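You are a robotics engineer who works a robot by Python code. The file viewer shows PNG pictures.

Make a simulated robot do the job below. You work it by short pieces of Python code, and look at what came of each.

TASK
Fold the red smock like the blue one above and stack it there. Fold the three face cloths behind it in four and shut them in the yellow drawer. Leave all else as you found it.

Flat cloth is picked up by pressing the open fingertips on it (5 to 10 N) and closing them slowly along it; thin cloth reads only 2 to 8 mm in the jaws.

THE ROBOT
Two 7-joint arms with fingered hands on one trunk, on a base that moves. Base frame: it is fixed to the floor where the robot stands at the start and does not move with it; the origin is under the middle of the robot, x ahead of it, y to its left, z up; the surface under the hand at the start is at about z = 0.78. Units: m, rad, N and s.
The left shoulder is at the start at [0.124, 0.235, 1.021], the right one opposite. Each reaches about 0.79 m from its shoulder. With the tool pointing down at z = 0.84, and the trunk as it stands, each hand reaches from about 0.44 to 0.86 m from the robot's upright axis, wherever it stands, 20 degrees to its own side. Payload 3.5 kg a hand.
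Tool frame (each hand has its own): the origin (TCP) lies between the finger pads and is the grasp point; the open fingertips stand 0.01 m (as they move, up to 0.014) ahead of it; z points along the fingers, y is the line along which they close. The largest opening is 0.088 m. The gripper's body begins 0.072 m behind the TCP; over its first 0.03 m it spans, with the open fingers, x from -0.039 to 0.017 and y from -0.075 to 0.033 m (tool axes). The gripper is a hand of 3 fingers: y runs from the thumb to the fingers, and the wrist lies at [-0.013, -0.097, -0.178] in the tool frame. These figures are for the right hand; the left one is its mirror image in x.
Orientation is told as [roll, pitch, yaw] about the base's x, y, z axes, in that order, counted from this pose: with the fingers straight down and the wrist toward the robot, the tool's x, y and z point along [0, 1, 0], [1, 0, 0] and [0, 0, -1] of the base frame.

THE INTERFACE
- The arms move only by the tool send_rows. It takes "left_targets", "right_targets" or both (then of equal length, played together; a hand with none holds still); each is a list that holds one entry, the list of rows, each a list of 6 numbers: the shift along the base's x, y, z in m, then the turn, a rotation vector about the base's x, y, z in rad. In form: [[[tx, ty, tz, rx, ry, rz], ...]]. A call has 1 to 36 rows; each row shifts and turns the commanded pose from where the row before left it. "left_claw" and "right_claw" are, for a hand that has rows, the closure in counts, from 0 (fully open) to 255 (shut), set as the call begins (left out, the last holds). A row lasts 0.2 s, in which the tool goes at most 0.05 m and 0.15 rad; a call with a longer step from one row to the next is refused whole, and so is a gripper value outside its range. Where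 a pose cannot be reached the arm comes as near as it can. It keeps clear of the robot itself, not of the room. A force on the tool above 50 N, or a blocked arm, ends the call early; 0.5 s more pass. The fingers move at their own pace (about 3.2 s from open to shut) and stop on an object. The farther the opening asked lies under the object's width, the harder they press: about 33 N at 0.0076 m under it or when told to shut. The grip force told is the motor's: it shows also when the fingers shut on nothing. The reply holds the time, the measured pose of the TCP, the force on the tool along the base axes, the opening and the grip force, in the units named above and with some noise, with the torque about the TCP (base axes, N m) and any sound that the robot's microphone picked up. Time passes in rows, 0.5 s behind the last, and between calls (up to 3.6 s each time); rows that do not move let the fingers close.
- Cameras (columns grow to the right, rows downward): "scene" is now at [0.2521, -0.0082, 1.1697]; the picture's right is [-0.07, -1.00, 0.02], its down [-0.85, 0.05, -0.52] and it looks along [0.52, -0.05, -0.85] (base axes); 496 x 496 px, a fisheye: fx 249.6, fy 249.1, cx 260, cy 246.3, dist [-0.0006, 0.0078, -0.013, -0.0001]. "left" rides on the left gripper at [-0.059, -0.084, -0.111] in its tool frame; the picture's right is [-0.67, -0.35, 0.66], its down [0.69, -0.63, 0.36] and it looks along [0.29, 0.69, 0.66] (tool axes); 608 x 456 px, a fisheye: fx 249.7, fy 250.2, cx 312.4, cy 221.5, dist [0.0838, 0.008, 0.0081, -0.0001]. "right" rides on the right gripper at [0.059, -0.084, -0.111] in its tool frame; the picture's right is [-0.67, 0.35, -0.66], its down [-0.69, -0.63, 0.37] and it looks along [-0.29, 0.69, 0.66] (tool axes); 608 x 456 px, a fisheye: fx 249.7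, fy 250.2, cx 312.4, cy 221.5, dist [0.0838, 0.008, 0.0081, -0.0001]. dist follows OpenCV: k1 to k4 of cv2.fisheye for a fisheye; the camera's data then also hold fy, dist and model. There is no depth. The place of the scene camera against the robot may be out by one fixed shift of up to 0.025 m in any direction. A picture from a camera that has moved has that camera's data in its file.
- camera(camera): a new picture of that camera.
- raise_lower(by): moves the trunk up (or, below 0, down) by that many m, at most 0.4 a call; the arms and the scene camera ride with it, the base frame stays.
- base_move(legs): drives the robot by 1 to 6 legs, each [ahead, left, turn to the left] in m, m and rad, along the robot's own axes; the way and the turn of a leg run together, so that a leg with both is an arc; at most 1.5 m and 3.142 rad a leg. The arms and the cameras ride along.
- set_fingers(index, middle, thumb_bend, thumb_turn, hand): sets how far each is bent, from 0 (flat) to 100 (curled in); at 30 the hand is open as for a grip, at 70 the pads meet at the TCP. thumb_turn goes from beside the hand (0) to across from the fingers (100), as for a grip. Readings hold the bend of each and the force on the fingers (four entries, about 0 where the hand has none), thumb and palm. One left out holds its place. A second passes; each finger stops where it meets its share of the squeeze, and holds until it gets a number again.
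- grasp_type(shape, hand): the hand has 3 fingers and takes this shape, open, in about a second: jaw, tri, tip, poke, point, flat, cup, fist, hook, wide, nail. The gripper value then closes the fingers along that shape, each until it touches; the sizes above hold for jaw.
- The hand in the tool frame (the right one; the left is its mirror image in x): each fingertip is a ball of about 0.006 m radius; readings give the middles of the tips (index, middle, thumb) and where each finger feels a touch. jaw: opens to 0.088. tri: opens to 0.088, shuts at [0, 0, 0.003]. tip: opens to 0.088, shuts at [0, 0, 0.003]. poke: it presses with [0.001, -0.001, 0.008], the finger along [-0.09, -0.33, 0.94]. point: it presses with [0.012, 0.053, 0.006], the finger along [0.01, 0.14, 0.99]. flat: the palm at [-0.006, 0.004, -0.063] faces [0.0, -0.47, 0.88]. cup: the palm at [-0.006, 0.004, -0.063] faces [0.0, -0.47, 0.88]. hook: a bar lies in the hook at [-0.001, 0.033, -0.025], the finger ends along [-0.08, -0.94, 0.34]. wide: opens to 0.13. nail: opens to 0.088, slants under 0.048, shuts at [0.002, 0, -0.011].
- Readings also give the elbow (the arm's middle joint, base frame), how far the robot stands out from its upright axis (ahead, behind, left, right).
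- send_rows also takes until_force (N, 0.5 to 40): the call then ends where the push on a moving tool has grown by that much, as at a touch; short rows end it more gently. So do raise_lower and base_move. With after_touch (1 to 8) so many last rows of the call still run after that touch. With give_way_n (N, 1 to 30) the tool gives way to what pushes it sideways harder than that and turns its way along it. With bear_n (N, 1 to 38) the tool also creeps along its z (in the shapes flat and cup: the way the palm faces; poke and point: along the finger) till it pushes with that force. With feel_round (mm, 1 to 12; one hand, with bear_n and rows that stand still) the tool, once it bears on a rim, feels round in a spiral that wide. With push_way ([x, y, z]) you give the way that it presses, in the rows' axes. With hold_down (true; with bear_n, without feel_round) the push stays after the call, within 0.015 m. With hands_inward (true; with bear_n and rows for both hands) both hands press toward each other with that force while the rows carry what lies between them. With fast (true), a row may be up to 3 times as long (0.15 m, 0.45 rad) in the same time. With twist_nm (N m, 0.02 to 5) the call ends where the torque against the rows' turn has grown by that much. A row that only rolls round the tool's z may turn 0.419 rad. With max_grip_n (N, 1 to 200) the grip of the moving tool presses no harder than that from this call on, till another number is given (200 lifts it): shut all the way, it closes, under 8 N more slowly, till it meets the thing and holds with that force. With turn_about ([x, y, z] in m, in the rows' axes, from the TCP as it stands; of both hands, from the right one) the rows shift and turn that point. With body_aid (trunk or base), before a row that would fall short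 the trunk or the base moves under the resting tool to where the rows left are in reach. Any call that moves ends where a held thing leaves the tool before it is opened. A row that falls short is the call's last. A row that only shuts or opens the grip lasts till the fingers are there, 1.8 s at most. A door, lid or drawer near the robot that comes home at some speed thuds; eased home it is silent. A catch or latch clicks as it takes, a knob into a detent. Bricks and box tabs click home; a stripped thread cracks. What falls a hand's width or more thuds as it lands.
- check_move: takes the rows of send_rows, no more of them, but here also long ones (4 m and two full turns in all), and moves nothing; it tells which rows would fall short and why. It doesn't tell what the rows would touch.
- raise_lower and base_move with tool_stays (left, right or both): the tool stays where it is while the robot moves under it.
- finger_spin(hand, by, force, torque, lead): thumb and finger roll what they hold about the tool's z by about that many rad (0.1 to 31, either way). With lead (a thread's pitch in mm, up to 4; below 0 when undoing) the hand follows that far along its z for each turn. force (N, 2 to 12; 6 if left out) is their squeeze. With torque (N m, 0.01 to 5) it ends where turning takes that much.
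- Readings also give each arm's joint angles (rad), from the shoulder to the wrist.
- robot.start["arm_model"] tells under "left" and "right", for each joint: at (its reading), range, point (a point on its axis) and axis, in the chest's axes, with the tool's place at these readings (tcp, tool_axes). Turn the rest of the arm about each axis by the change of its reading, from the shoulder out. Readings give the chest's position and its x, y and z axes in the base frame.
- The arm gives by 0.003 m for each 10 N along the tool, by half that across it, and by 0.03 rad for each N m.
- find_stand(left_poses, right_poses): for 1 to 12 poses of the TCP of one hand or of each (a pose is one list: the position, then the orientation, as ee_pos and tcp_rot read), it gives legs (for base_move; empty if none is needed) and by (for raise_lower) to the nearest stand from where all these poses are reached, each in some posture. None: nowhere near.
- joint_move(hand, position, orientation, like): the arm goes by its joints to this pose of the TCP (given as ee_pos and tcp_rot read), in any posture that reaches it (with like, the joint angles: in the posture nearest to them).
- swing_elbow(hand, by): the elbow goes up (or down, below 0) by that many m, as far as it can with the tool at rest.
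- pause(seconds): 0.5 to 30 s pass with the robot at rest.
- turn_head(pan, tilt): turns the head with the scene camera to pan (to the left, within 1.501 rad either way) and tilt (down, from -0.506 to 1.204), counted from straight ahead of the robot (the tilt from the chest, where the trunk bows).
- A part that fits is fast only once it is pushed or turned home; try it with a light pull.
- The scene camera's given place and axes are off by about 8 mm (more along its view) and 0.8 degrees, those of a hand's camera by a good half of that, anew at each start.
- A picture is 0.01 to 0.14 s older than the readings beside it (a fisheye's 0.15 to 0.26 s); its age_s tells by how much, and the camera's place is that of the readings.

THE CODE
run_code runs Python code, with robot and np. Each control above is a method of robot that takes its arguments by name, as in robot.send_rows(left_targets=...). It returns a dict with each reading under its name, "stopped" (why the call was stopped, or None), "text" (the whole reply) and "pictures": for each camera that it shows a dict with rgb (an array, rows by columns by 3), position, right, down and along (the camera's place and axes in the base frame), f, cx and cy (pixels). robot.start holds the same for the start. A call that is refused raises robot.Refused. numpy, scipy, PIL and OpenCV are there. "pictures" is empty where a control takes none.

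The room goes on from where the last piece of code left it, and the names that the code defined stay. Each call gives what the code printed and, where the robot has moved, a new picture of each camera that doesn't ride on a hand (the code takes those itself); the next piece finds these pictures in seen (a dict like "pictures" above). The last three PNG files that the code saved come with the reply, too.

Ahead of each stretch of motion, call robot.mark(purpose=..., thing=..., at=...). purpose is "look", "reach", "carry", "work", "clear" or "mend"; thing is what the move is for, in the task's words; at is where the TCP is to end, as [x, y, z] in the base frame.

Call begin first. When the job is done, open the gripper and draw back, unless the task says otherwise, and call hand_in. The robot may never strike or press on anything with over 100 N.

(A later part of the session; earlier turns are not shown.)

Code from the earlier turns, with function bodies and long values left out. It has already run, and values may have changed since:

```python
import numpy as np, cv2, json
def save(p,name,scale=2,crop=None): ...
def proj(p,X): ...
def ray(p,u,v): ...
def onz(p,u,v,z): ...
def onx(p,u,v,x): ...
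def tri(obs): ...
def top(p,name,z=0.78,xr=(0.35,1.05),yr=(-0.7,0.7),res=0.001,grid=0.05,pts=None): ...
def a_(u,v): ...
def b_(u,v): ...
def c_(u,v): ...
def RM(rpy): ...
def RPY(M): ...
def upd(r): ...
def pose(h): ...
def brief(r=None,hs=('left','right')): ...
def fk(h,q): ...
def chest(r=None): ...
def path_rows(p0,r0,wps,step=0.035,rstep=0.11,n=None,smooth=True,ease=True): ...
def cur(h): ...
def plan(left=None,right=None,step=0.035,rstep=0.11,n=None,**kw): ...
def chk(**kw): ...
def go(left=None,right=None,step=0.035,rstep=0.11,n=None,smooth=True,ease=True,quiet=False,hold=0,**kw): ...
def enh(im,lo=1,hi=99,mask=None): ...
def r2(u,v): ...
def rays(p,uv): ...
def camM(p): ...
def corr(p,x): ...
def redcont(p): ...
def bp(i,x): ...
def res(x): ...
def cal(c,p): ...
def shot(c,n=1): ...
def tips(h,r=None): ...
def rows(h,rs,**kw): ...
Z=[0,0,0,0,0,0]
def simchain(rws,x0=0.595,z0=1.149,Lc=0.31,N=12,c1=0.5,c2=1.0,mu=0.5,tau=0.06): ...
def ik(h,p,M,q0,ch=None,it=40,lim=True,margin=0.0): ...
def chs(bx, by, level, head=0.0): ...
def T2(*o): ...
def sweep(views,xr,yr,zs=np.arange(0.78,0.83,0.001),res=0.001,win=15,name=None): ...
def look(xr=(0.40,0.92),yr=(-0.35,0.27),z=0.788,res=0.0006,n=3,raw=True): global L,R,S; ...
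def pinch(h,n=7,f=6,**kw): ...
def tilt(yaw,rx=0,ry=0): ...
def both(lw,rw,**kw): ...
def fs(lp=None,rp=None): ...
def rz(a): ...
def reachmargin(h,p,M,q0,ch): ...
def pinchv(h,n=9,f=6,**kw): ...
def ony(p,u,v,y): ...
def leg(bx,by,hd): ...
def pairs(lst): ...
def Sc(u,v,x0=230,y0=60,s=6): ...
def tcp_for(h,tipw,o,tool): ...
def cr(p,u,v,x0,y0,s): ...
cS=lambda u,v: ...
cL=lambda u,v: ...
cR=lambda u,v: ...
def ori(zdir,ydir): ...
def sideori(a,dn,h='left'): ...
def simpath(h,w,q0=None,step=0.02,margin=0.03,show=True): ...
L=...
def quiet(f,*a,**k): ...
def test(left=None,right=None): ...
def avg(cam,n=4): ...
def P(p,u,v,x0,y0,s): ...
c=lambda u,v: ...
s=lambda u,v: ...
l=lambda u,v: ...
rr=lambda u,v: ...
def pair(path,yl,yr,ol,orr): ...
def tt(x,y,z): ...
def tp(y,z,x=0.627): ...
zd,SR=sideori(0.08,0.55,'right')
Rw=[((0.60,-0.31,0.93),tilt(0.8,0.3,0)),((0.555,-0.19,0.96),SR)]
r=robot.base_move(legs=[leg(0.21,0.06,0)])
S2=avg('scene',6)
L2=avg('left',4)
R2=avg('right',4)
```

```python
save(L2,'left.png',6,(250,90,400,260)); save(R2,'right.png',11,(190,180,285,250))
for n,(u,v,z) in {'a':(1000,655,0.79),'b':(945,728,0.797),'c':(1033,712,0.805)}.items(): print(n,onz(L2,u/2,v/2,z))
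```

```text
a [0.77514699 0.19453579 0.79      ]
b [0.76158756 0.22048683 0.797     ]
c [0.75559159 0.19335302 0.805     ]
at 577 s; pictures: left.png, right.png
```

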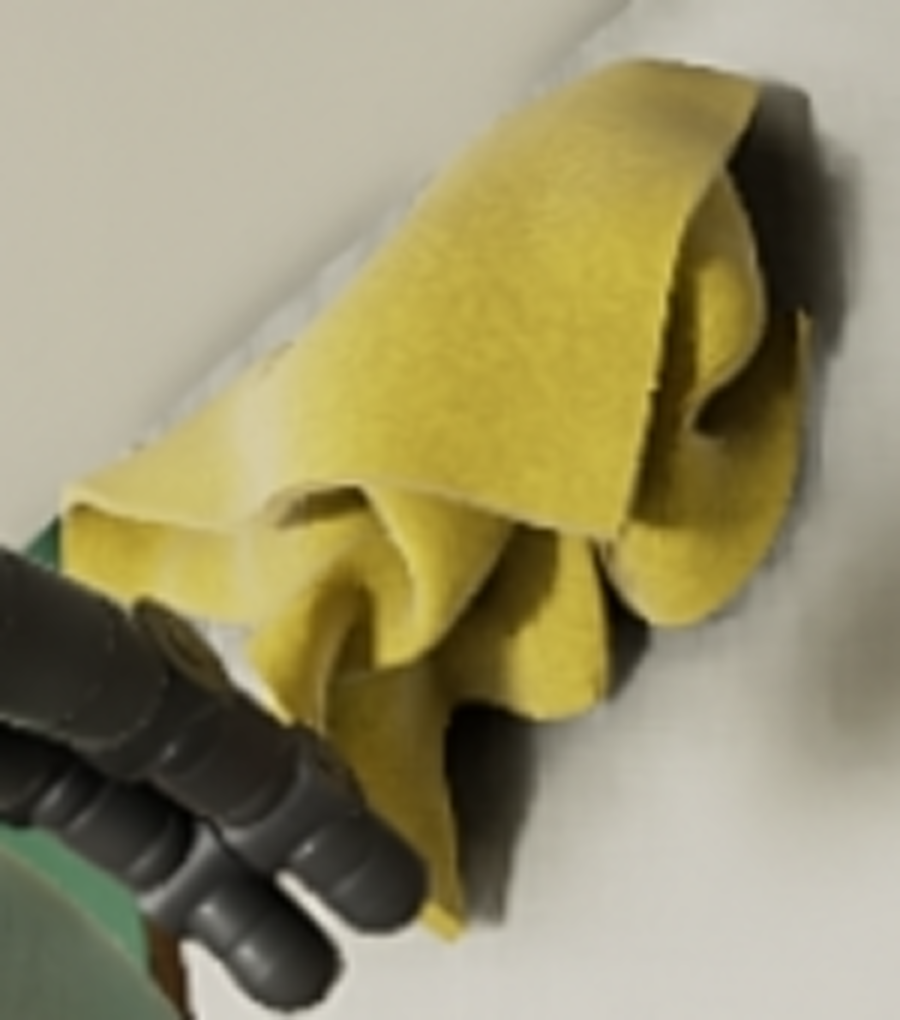

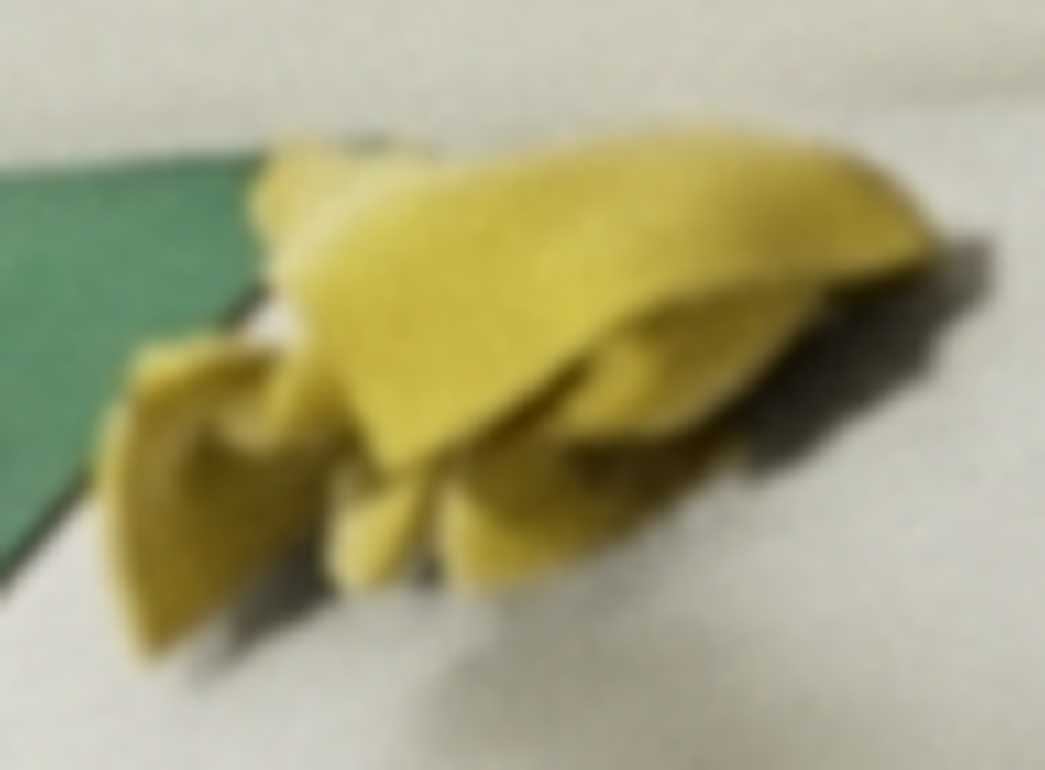

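```python
l=lambda u,v:P(L2,u,v,250,90,6); rr=lambda u,v:P(R2,u,v,190,180,11); s=lambda u,v:P(S2,u,v,110,110,8)
print('A',T2(l(457,938),rr(150,660)),T2(l(457,938),s(393,550)))
print('A low edge',T2(l(450,705),rr(330,490)))
print('B',T2(l(615,537),rr(392,468)),T2(l(615,537),s(583,403)))
print('B right edge',T2(l(690,205),rr(650,305)),'far right',T2(l(758,85),rr(942,248)))
print('B left edge',T2(l(365,485),rr(295,290)),'far left',T2(l(68,490),rr(280,150)))
print('C',T2(l(806,312),rr(745,450)))
```

```text
A (array([0.9177, 0.3088, 0.7776]), array([0.0018, 0.0018])) (array([0.9143, 0.3037, 0.7852]), array([0.0006, 0.0006]))
A low edge (array([0.9671, 0.2932, 0.7791]), array([0.0003, 0.0003]))
B (array([0.939 , 0.2385, 0.8121]), array([0.0031, 0.0031])) (array([0.9338, 0.2355, 0.8222]), array([0.0005, 0.0005]))
B right edge (array([0.9791, 0.1969, 0.821 ]), array([0.0048, 0.0048])) far right (array([1.0402, 0.1711, 0.7885]), array([0.0038, 0.0038]))
B left edge (array([0.9613, 0.2654, 0.837 ]), array([0.0018, 0.0018])) far left (array([1.0516, 0.3456, 0.8196]), array([0.005, 0.005]))
C (array([0.983 , 0.1931, 0.7819]), array([0.0044, 0.0044]))
at 577 s; pictures: none, as the robot has not moved
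```

```python
for yaw,ry,rx in ((-1.75,-0.7,0),(-1.6,-0.7,0),(-1.4,-0.7,0),(-1.6,-0.5,0),(1.4,-0.7,0),(1.4,-0.9,0),(1.3,-0.5,0)):
    o=tilt(yaw,rx,ry)
    Lw=[((0.86,0.295,0.86),tilt(yaw*0.55,0,ry*0.4)),((0.89,0.31,0.835),o),((0.93,0.305,0.80),o)]
    print('##',yaw,ry); test(left=Lw)
```

```text
## -1.75 -0.7
every row is in reach
left fingertips at the last pose, as now bent (base frame): [[0.925, 0.282, 0.791], [0.935, 0.28, 0.801], [0.935, 0.329, 0.801]]
left elbow zmin 0.955 ymin 0.473 ymax 0.531 end [0.561 0.473 0.955] err 0.0000 q [ 1.22  0.92 -0.74  1.13  2.03 -1.11 -1.49]
## -1.6 -0.7
every row is in reach
left fingertips at the last pose, as now bent (base frame): [[0.928, 0.281, 0.794], [0.938, 0.281, 0.804], [0.932, 0.33, 0.799]]
left elbow zmin 0.950 ymin 0.483 ymax 0.533 end [0.552 0.483 0.95 ] err 0.0000 q [ 1.17  0.95 -0.74  1.18  2.   -0.97 -1.41]
## -1.4 -0.7
every row is in reach
left fingertips at the last pose, as now bent (base frame): [[0.931, 0.28, 0.797], [0.941, 0.283, 0.807], [0.928, 0.33, 0.796]]
left elbow zmin 0.948 ymin 0.492 ymax 0.536 end [0.541 0.494 0.948] err 0.0000 q [ 1.13  0.99 -0.77  1.26  1.95 -0.76 -1.29]
## -1.6 -0.5
every row is in reach
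left fingertips at the last pose, as now bent (base frame): [[0.927, 0.281, 0.794], [0.938, 0.28, 0.802], [0.932, 0.33, 0.798]]
left elbow zmin 0.962 ymin 0.454 ymax 0.526 end [0.576 0.454 0.962] err 0.0000 q [ 1.28  0.86 -0.73  0.97  2.1  -1.25 -1.29]
## 1.4 -0.7
every row is in reach
left fingertips at the last pose, as now bent (base frame): [[0.939, 0.328, 0.803], [0.928, 0.33, 0.795], [0.928, 0.28, 0.795]]
left elbow zmin 0.872 ymin 0.391 ymax 0.489 end [0.571 0.391 0.886] err 0.0002 q [ 1.14  0.57 -0.68  1.37  0.61 -2.01  2.94]
## 1.4 -0.9
every row is in reach
left fingertips at the last pose, as now bent (base frame): [[0.938, 0.328, 0.805], [0.929, 0.33, 0.795], [0.929, 0.281, 0.795]]
left elbow zmin 0.846 ymin 0.390 ymax 0.490 end [0.549 0.39  0.856] err 0.0003 q [ 1.02  0.53 -0.62  1.43  0.3  -1.87  2.97]
## 1.3 -0.5
every row is in reach
left fingertips at the last pose, as now bent (base frame): [[0.942, 0.327, 0.802], [0.929, 0.33, 0.797], [0.925, 0.281, 0.795]]
left elbow zmin 0.921 ymin 0.399 ymax 0.488 end [0.59  0.399 0.928] err 0.0002 q [ 1.28  0.65 -0.85  1.3   0.9  -2.04  2.85]
at 577 s; pictures: scene
```

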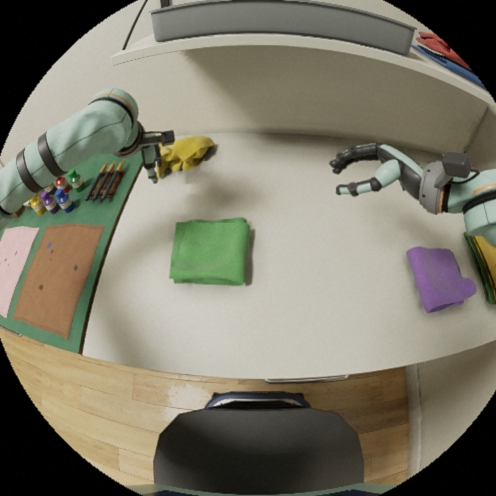

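```python
save(R2,'right.png',9,(80,205,190,270)); save(L2,'left.png',6,(130,290,300,410)); save(S2,'a.png',8,(20,145,140,225))
top(S2,'b.png',0.785,(0.6,1.05),(0.3,0.7),0.0006,0.05)
```

```text
at 577 s; pictures: left.png, a.png, b.png
```

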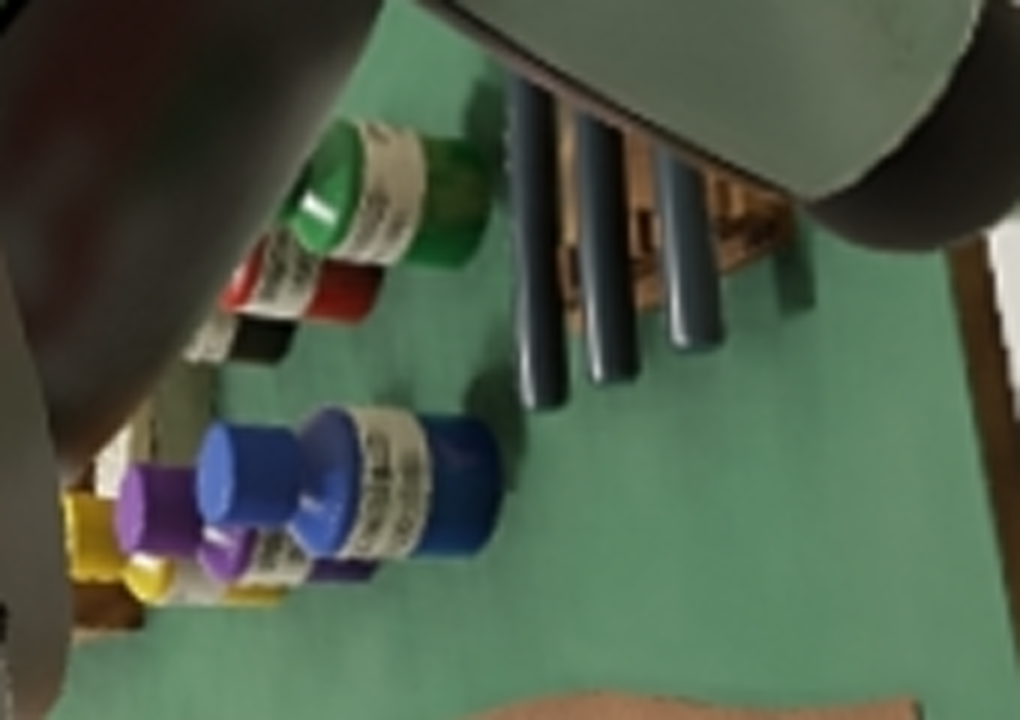

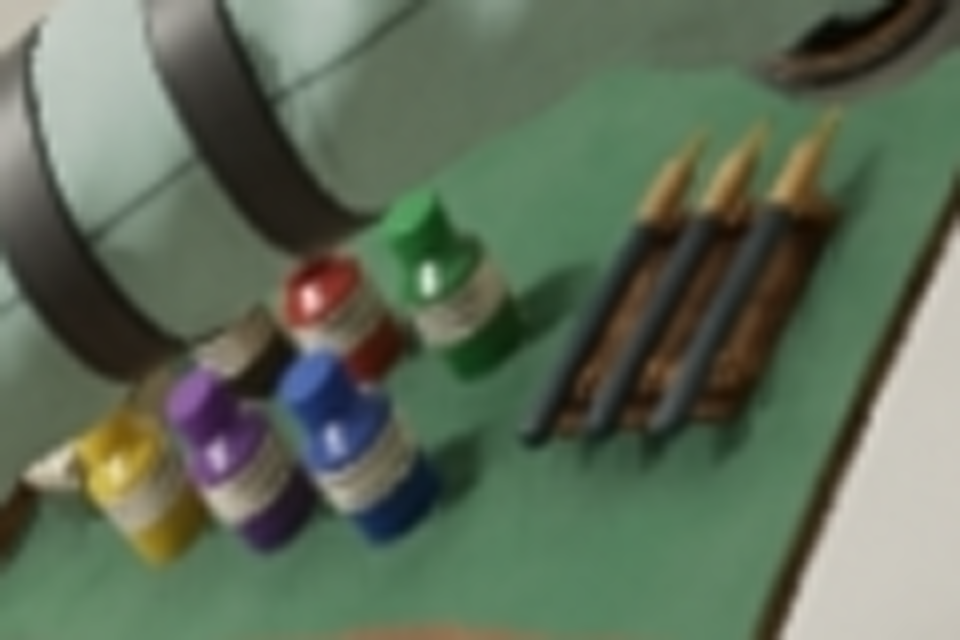

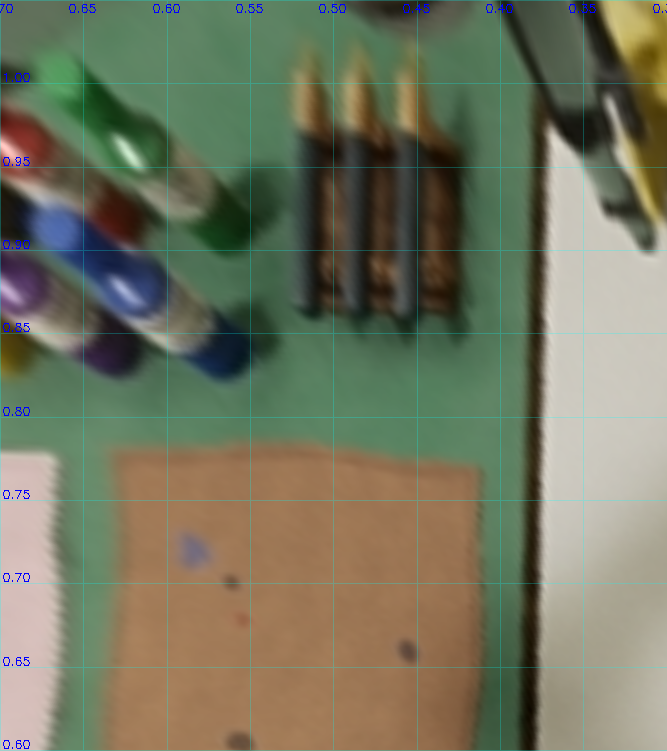

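```python
oy=tilt(-1.7,0,-0.7)
robot.mark(purpose='reach',thing='yellow face cloth',at=[0.93,0.305,0.80])
r=go(left=[((0.86,0.295,0.86),tilt(-0.9,0,-0.3)),((0.895,0.312,0.828),oy)],left_claw=150,rstep=0.12)
S3=avg('scene',6); L3=avg('left',3); R3=avg('right',4); save(S3,'a.png',9,(120,110,230,210)); save(L3,'left.png',2); save(R3,'right.png',11,(170,175,265,255)); print(tips('left'))
```

```text
t 581.9 stopped None base [0.2092, 0.0613, -0.007] trunk [-0.13, 0.325]
  left [0.8945, 0.3125, 0.8285] [0.696, 0.075, -1.674] F [0.3, -1.2, -3.6] w 0.0352 g 0.1 ff [0.0, 0.0, 0.1, 0.0, 0.1, 0.0] elb [0.528, 0.513, 0.969] q [1.136, 1.087, -0.71, 1.401, 2.021, -1.044, -1.332]
  > left joints allow a turn about the tool's z of: [4.189, -0.698]
  > stops so far: 1
[[0.89051234 0.28982938 0.82044262]
 [0.90099392 0.28799721 0.83032541]
 [0.89944076 0.33705413 0.82766727]]
at 582 s; pictures: scene, a.png, left.png, right.png
```

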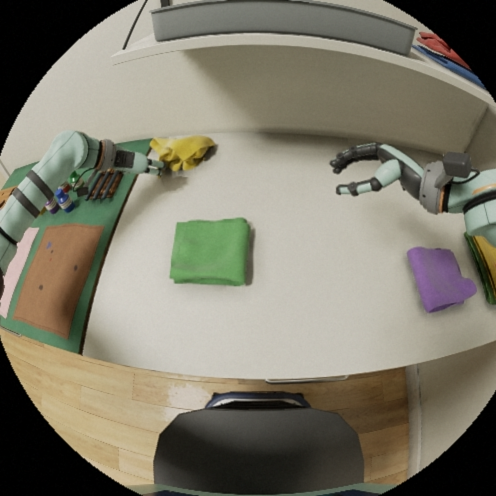

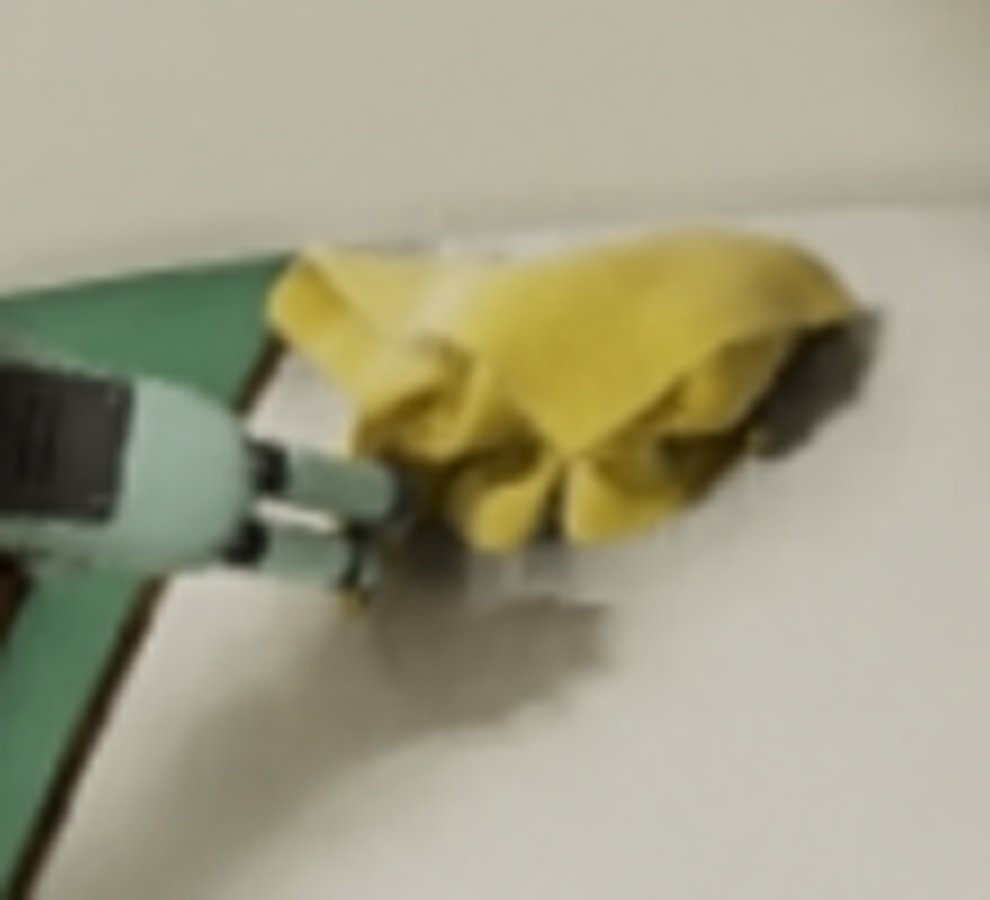

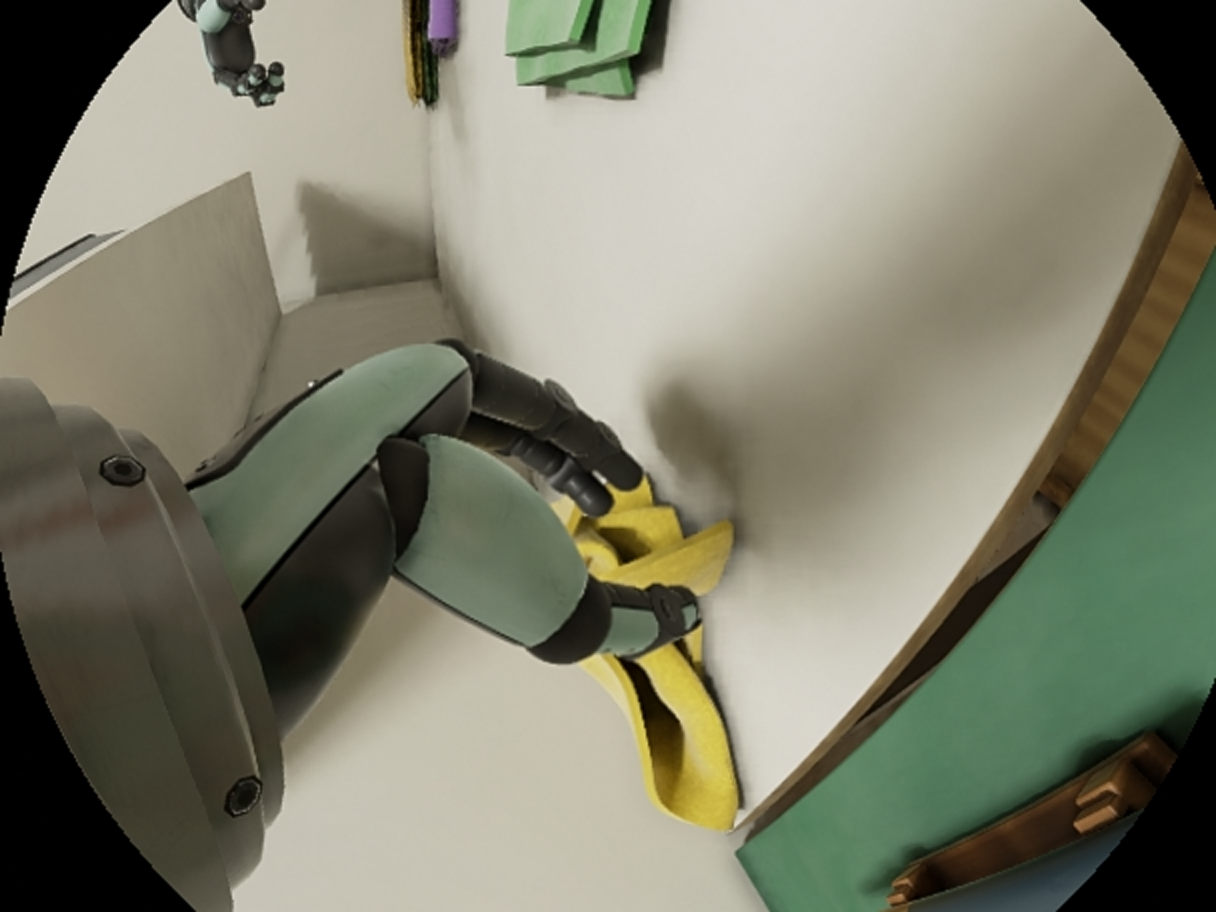

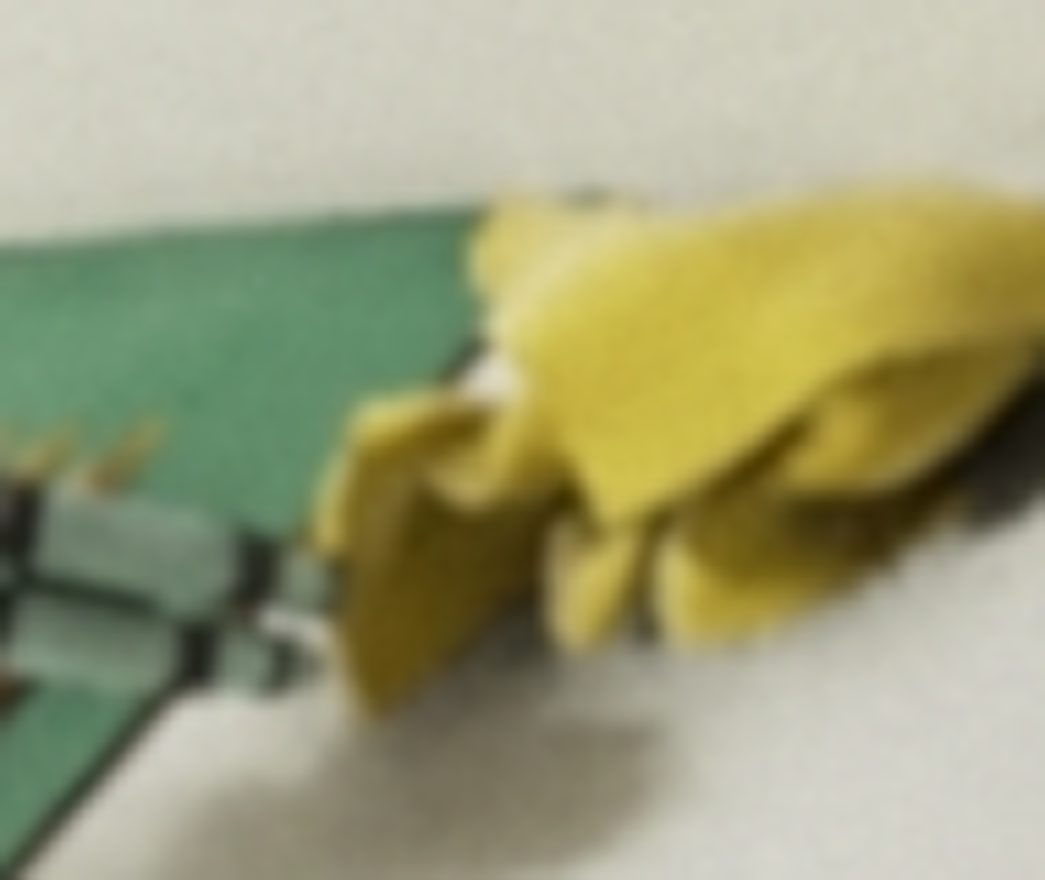

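```python
save(L3,'left.png',10,(285,230,385,340))
print('A',T2((L3,731,522,2),P(R3,375,722,170,175,11)),T2((L3,731,522,2),P(L2,457,938,250,90,6)))
print('bottom L3',onz(L3,718/2,585/2,0.783),onz(L3,700/2,597/2,0.783),'A on table',onz(L3,731/2,522/2,0.785))
def ray(p,u,v):
    a=onz(p,u,v,0.70); o=np.array(p['position'],float); d=a-o; return o,d/np.linalg.norm(d)
def curve(p,pts,q,qpts):
    # nearest crossing of each ray of p with the polyline of rays of q
    qs=[np.array(qpts[i])*(1-t)+np.array(qpts[i+1])*t for i in range(len(qpts)-1) for t in np.linspace(0,1,20)]
    for u,v in pts:
        best=min((T2((p,u,v,1),(q,a,b,1)) for a,b in qs),key=lambda r:r[1][0]); print((u,v),best)
f=lambda u,v:(170+u/11,175+v/11)
curve(L3,[(345,271),(325,279.5),(308,286)],R3,[f(365,715),f(335,620),f(325,520),f(355,420)])
```

```text
A (array([0.9098, 0.3005, 0.7817]), array([0.0003, 0.0003])) (array([0.9108, 0.3025, 0.7851]), array([0.0032, 0.0032]))
bottom L3 [0.94313319 0.30443983 0.783     ] [0.96158907 0.29578508 0.783     ] A on table [0.90605251 0.30391579 0.785     ]
Traceback (most recent call last):
  File "code2", line 23, in onz
    d=ray(p,u,v); t=(z-p['position'][2])/d[2]; return p['position']+t*d
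  File "code207", line 5, in ray
    a=onz(p,u,v,0.70); o=np.array(p['position'],float); d=a-o; return o,d/np.linalg.norm(d)
  File "code2", line 23, in onz
    d=ray(p,u,v); t=(z-p['position'][2])/d[2]; return p['position']+t*d
  File "code207", line 5, in ray
    a=onz(p,u,v,0.70); o=np.array(p['position'],float); d=a-o; return o,d/np.linalg.norm(d)
RecursionError: maximum recursion depth exceeded
at 582 s; pictures: left.png
```

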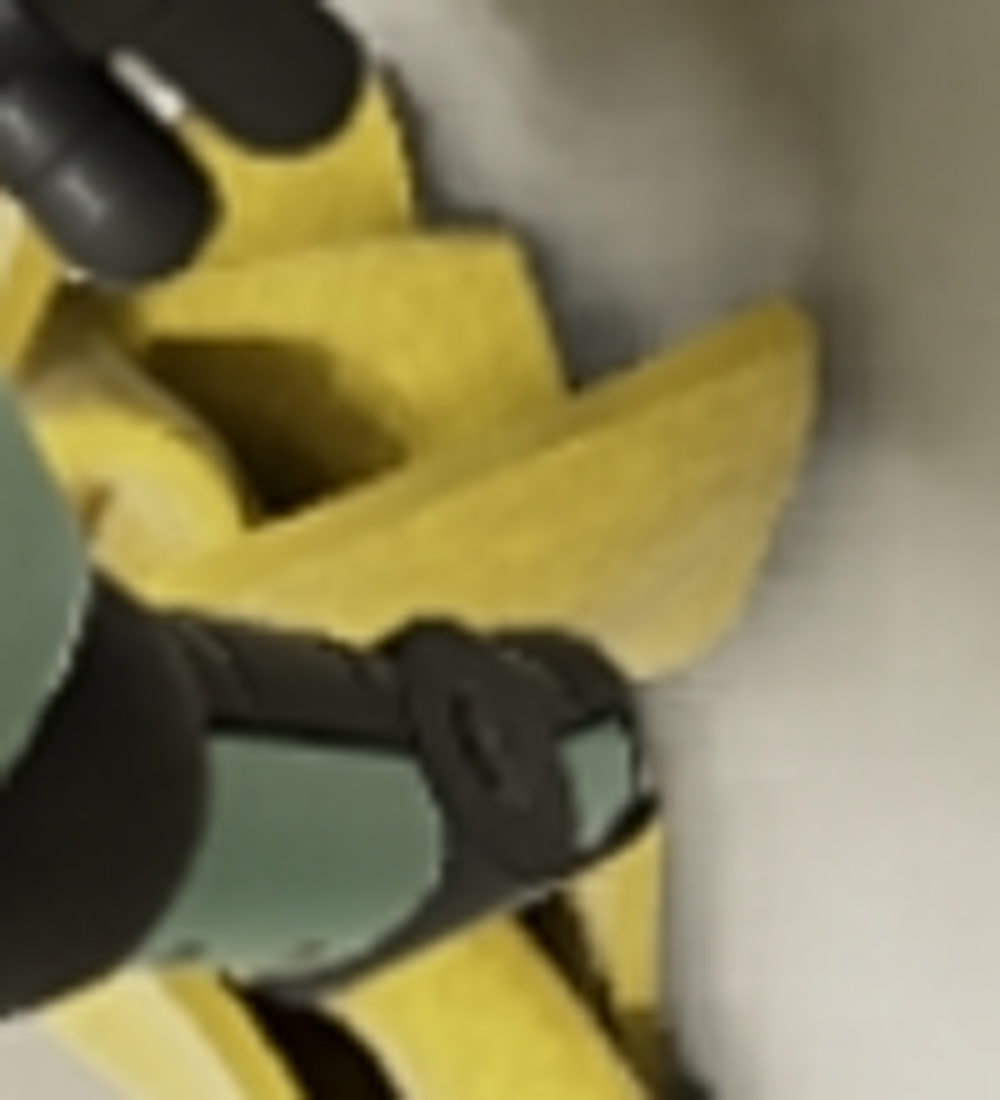

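```python
import linecache,re
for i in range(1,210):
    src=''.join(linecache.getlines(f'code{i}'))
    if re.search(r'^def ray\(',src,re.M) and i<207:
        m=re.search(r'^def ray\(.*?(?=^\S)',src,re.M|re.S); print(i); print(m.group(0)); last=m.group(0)
exec(last,globals())
print(onz(L3,731/2,522/2,0.785))
```

```text
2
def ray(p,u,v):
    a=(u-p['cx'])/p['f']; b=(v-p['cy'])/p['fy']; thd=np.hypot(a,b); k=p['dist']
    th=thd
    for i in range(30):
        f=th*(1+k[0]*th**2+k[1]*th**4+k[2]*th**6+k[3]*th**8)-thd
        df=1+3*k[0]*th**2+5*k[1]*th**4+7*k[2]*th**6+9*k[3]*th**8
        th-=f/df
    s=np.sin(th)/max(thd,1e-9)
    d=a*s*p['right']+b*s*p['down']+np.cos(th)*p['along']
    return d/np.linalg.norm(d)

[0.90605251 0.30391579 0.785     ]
at 582 s; pictures: none, as the robot has not moved
```

```python
f=lambda u,v:(170+u/11,175+v/11)
curve(L3,[(345,271),(325,279.5),(308,286)],R3,[f(370,715),f(340,620),f(328,520),f(355,420)])
g=lambda u,v:(110+u/8,110+v/8)
curve(L3,[(345,271),(325,279.5),(308,286)],S2,[g(393,550),g(383,500),g(380,450),g(400,400)])
import types
src_names=[n for n in ('top','look','go','chk','rows','tilt','onz','T2','save','shot','leg','upd','brief','tips','pose','RM','simpath','pinch','sideori') if not callable(globals().get(n))]
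print('broken',src_names)
```

```text
(345, 271) (array([0.9141, 0.3003, 0.7994]), array([0.0001, 0.0001]))
(325, 279.5) (array([0.9191, 0.2979, 0.8143]), array([0.0002, 0.0002]))
(308, 286) (array([0.9249, 0.2944, 0.8264]), array([0.0001, 0.0001]))
(345, 271) (array([0.9133, 0.3007, 0.7996]), array([0.0002, 0.0002]))
(325, 279.5) (array([0.9176, 0.2991, 0.8152]), array([0.0001, 0.0001]))
(308, 286) (array([0.9239, 0.2951, 0.8266]), array([0.0001, 0.0001]))
broken []
at 582 s; pictures: none, as the robot has not moved
```

```python
oy=tilt(-1.6,0,-0.7)
r=go(left=[((0.908,0.304,0.812),oy),((0.926,0.302,0.80),oy)],left_claw=165,step=0.012)
r=rows('left',[Z]*6,left_claw=255,max_grip_n=20)
L4=shot('left'); save(L4,'a.png',5,(260,180,420,360))
robot.mark(purpose='carry',thing='yellow face cloth',at=[0.72,0.2,1.17])
r=go(left=[((0.895,0.295,0.835),tilt(-1.45,0,-0.55))],step=0.015)
L3=avg('left',2); R3=avg('right',3); save(L3,'left.png',2); save(R3,'right.png',9,(160,165,285,255))
```

```text
t 583.4 stopped None base [0.2092, 0.0614, -0.007] trunk [-0.13, 0.325]
  left [0.9258, 0.3014, 0.7996] [0.7, 0.024, -1.588] F [-0.1, 0.5, -1.4] w 0.0298 g 0.0 ff [0.0, 0.0, 0.0, 0.0, 0.0, 0.0] elb [0.546, 0.487, 0.949] q [1.15, 0.962, -0.717, 1.243, 1.957, -0.963, -1.358]
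  > left joints allow a turn about the tool's z of: [4.363, -0.524]
  > stops so far: 1
t 586.3 stopped None base [0.2092, 0.0613, -0.007] trunk [-0.13, 0.325]
  left [0.926, 0.3016, 0.7999] [0.7, 0.024, -1.588] F [0.5, -0.5, -1.0] w 0.0 g 19.7 ff [0.1, 0.0, 0.1, 0.0, 0.1, 0.0] elb [0.546, 0.487, 0.949] q [1.152, 0.962, -0.717, 1.241, 1.957, -0.963, -1.358]
  > left_mean force: [0.41, -0.43, -1.13]
  > right_mean force: [2.21, -1.29, 0.25]
  > left joints allow a turn about the tool's z of: [4.363, -0.524]
  > stops so far: 1
t 587.8 stopped None base [0.2092, 0.0613, -0.007] trunk [-0.13, 0.325]
  left [0.8949, 0.2952, 0.8351] [0.546, -0.061, -1.47] F [1.3, -0.5, -3.3] w 0.0 g 20.4 ff [0.0, 0.1, 0.0, 0.1, 0.0, 0.0] elb [0.536, 0.509, 0.98] q [1.196, 1.087, -0.784, 1.405, 1.993, -0.976, -1.014]
  > left joints allow a turn about the tool's z of: [3.491, -0.524]
  > stops so far: 1
at 588 s; pictures: scene, a.png, left.png, right.png
```

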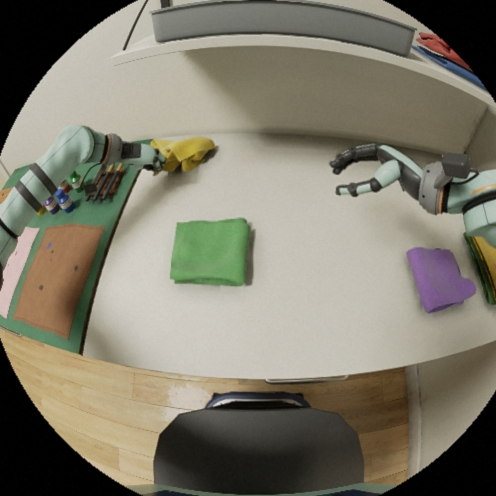

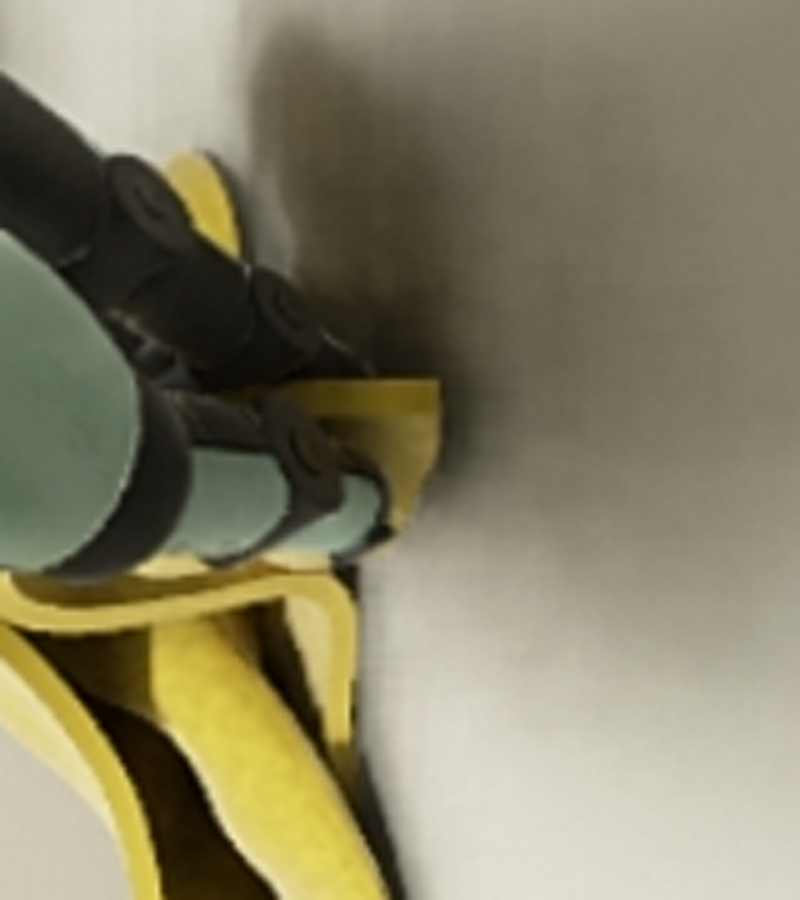

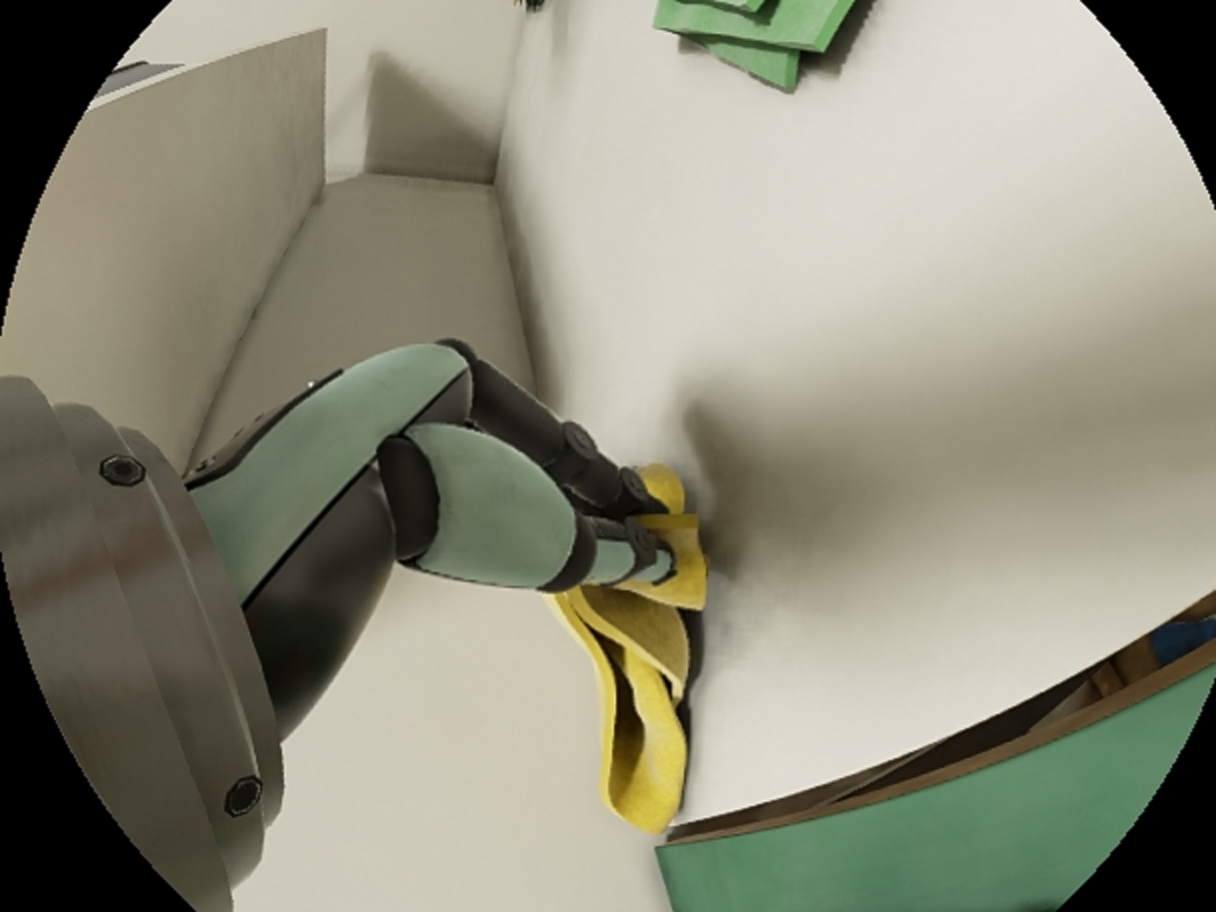

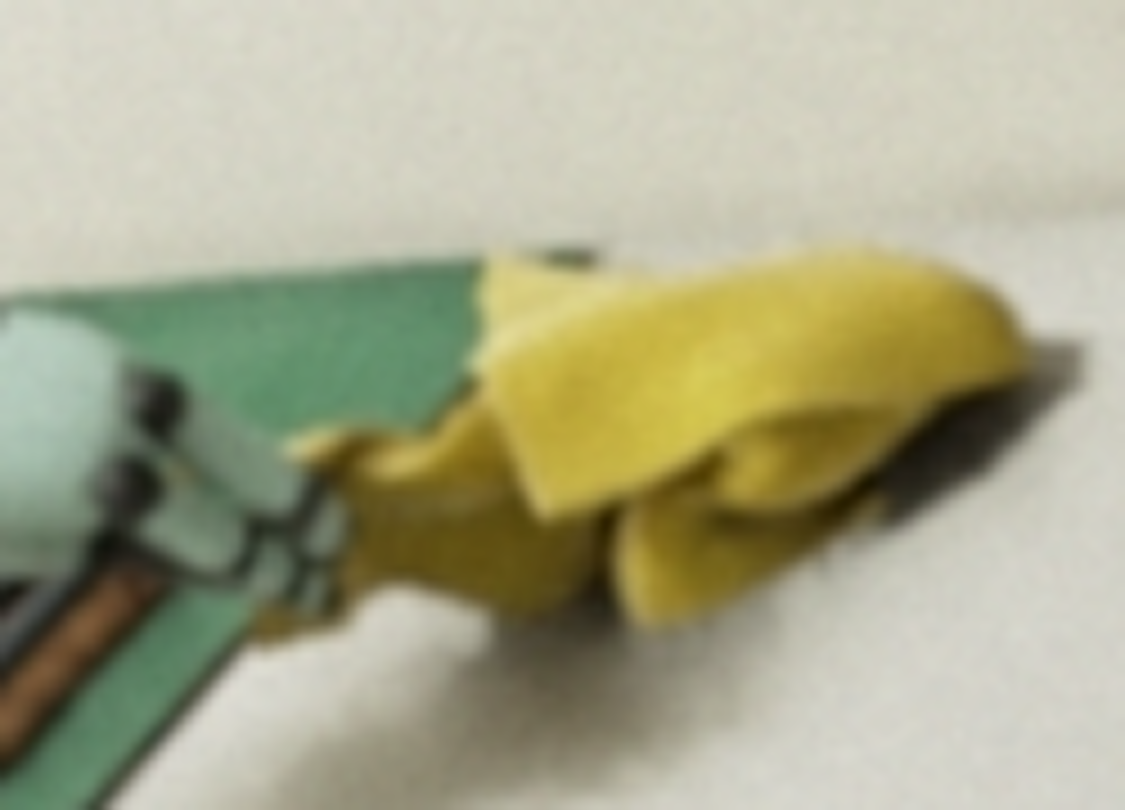

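```python
Lw=[((0.90,0.20,0.862),tilt(-1.0,-0.15,-0.4)),((0.915,0.10,0.865),tilt(-0.5,-0.35,-0.25))]
test(left=Lw)
```

```text
every row is in reach
left fingertips at the last pose, as now bent (base frame): [[0.917, 0.091, 0.864], [0.921, 0.101, 0.861], [0.91, 0.101, 0.859]]
left elbow zmin 0.967 ymin 0.414 ymax 0.503 end [0.596 0.414 0.967] err 0.0003 q [ 1.38  0.75 -0.93  1.42  1.13 -0.78  0.81]
at 588 s; pictures: scene
```

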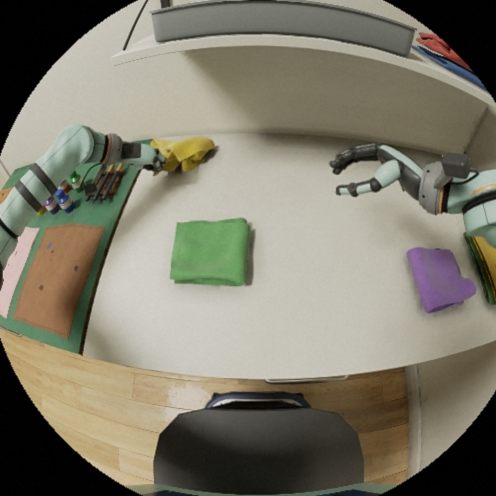

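```python
r=go(left=Lw,step=0.03,quiet=True)
r=robot.base_move(legs=[leg(0.055,-0.065,0)]); upd(r); brief()
Lw=[((0.735,-0.025,0.96),tilt(-0.3,-0.6,-0.15)),((0.715,-0.02,1.07),tilt(-0.1,-0.9,-0.05)),((0.70,-0.02,1.15),tilt(0,-1.1,0))]
test(left=Lw)
look((0.5,1.1),(-0.3,0.35),0.785,res=0.0008)
```

```text
t 592.9 stopped None base [0.0581, -0.0575, -0.003] trunk [-0.129, 0.325]
  left [0.7627, -0.0221, 0.8646] [-0.201, -0.384, -0.452] F [1.0, 0.4, -0.8] w 0.0 g 19.5 ff [0.1, 0.0, 0.1, 0.0, 0.0, 0.0] elb [0.441, 0.294, 0.964] q [1.372, 0.756, -0.911, 1.452, 1.119, -0.806, 0.834]
  right [0.5606, -0.1727, 0.96] [1.017, 0.0, -0.084] F [0.6, 0.6, 0.2] w 0.0352 g 0.2 ff [0.0, 0.0, 0.1, 0.1, 0.1, 0.0] elb [0.303, -0.56, 0.972] q [0.836, 1.274, -0.386, 2.344, 1.262, -0.916, 1.976]
  > stops so far: 1
every row is in reach
left fingertips at the last pose, as now bent (base frame): [[0.703, -0.026, 1.154], [0.703, -0.021, 1.144], [0.692, -0.023, 1.147]]
left elbow zmin 0.967 ymin 0.294 ymax 0.324 end [0.439 0.323 1.066] err 0.0002 q [ 1.64  0.95 -0.64  1.54  1.77 -1.1   1.65]
at 593 s; pictures: scene, a.png, left.png, right.png
```

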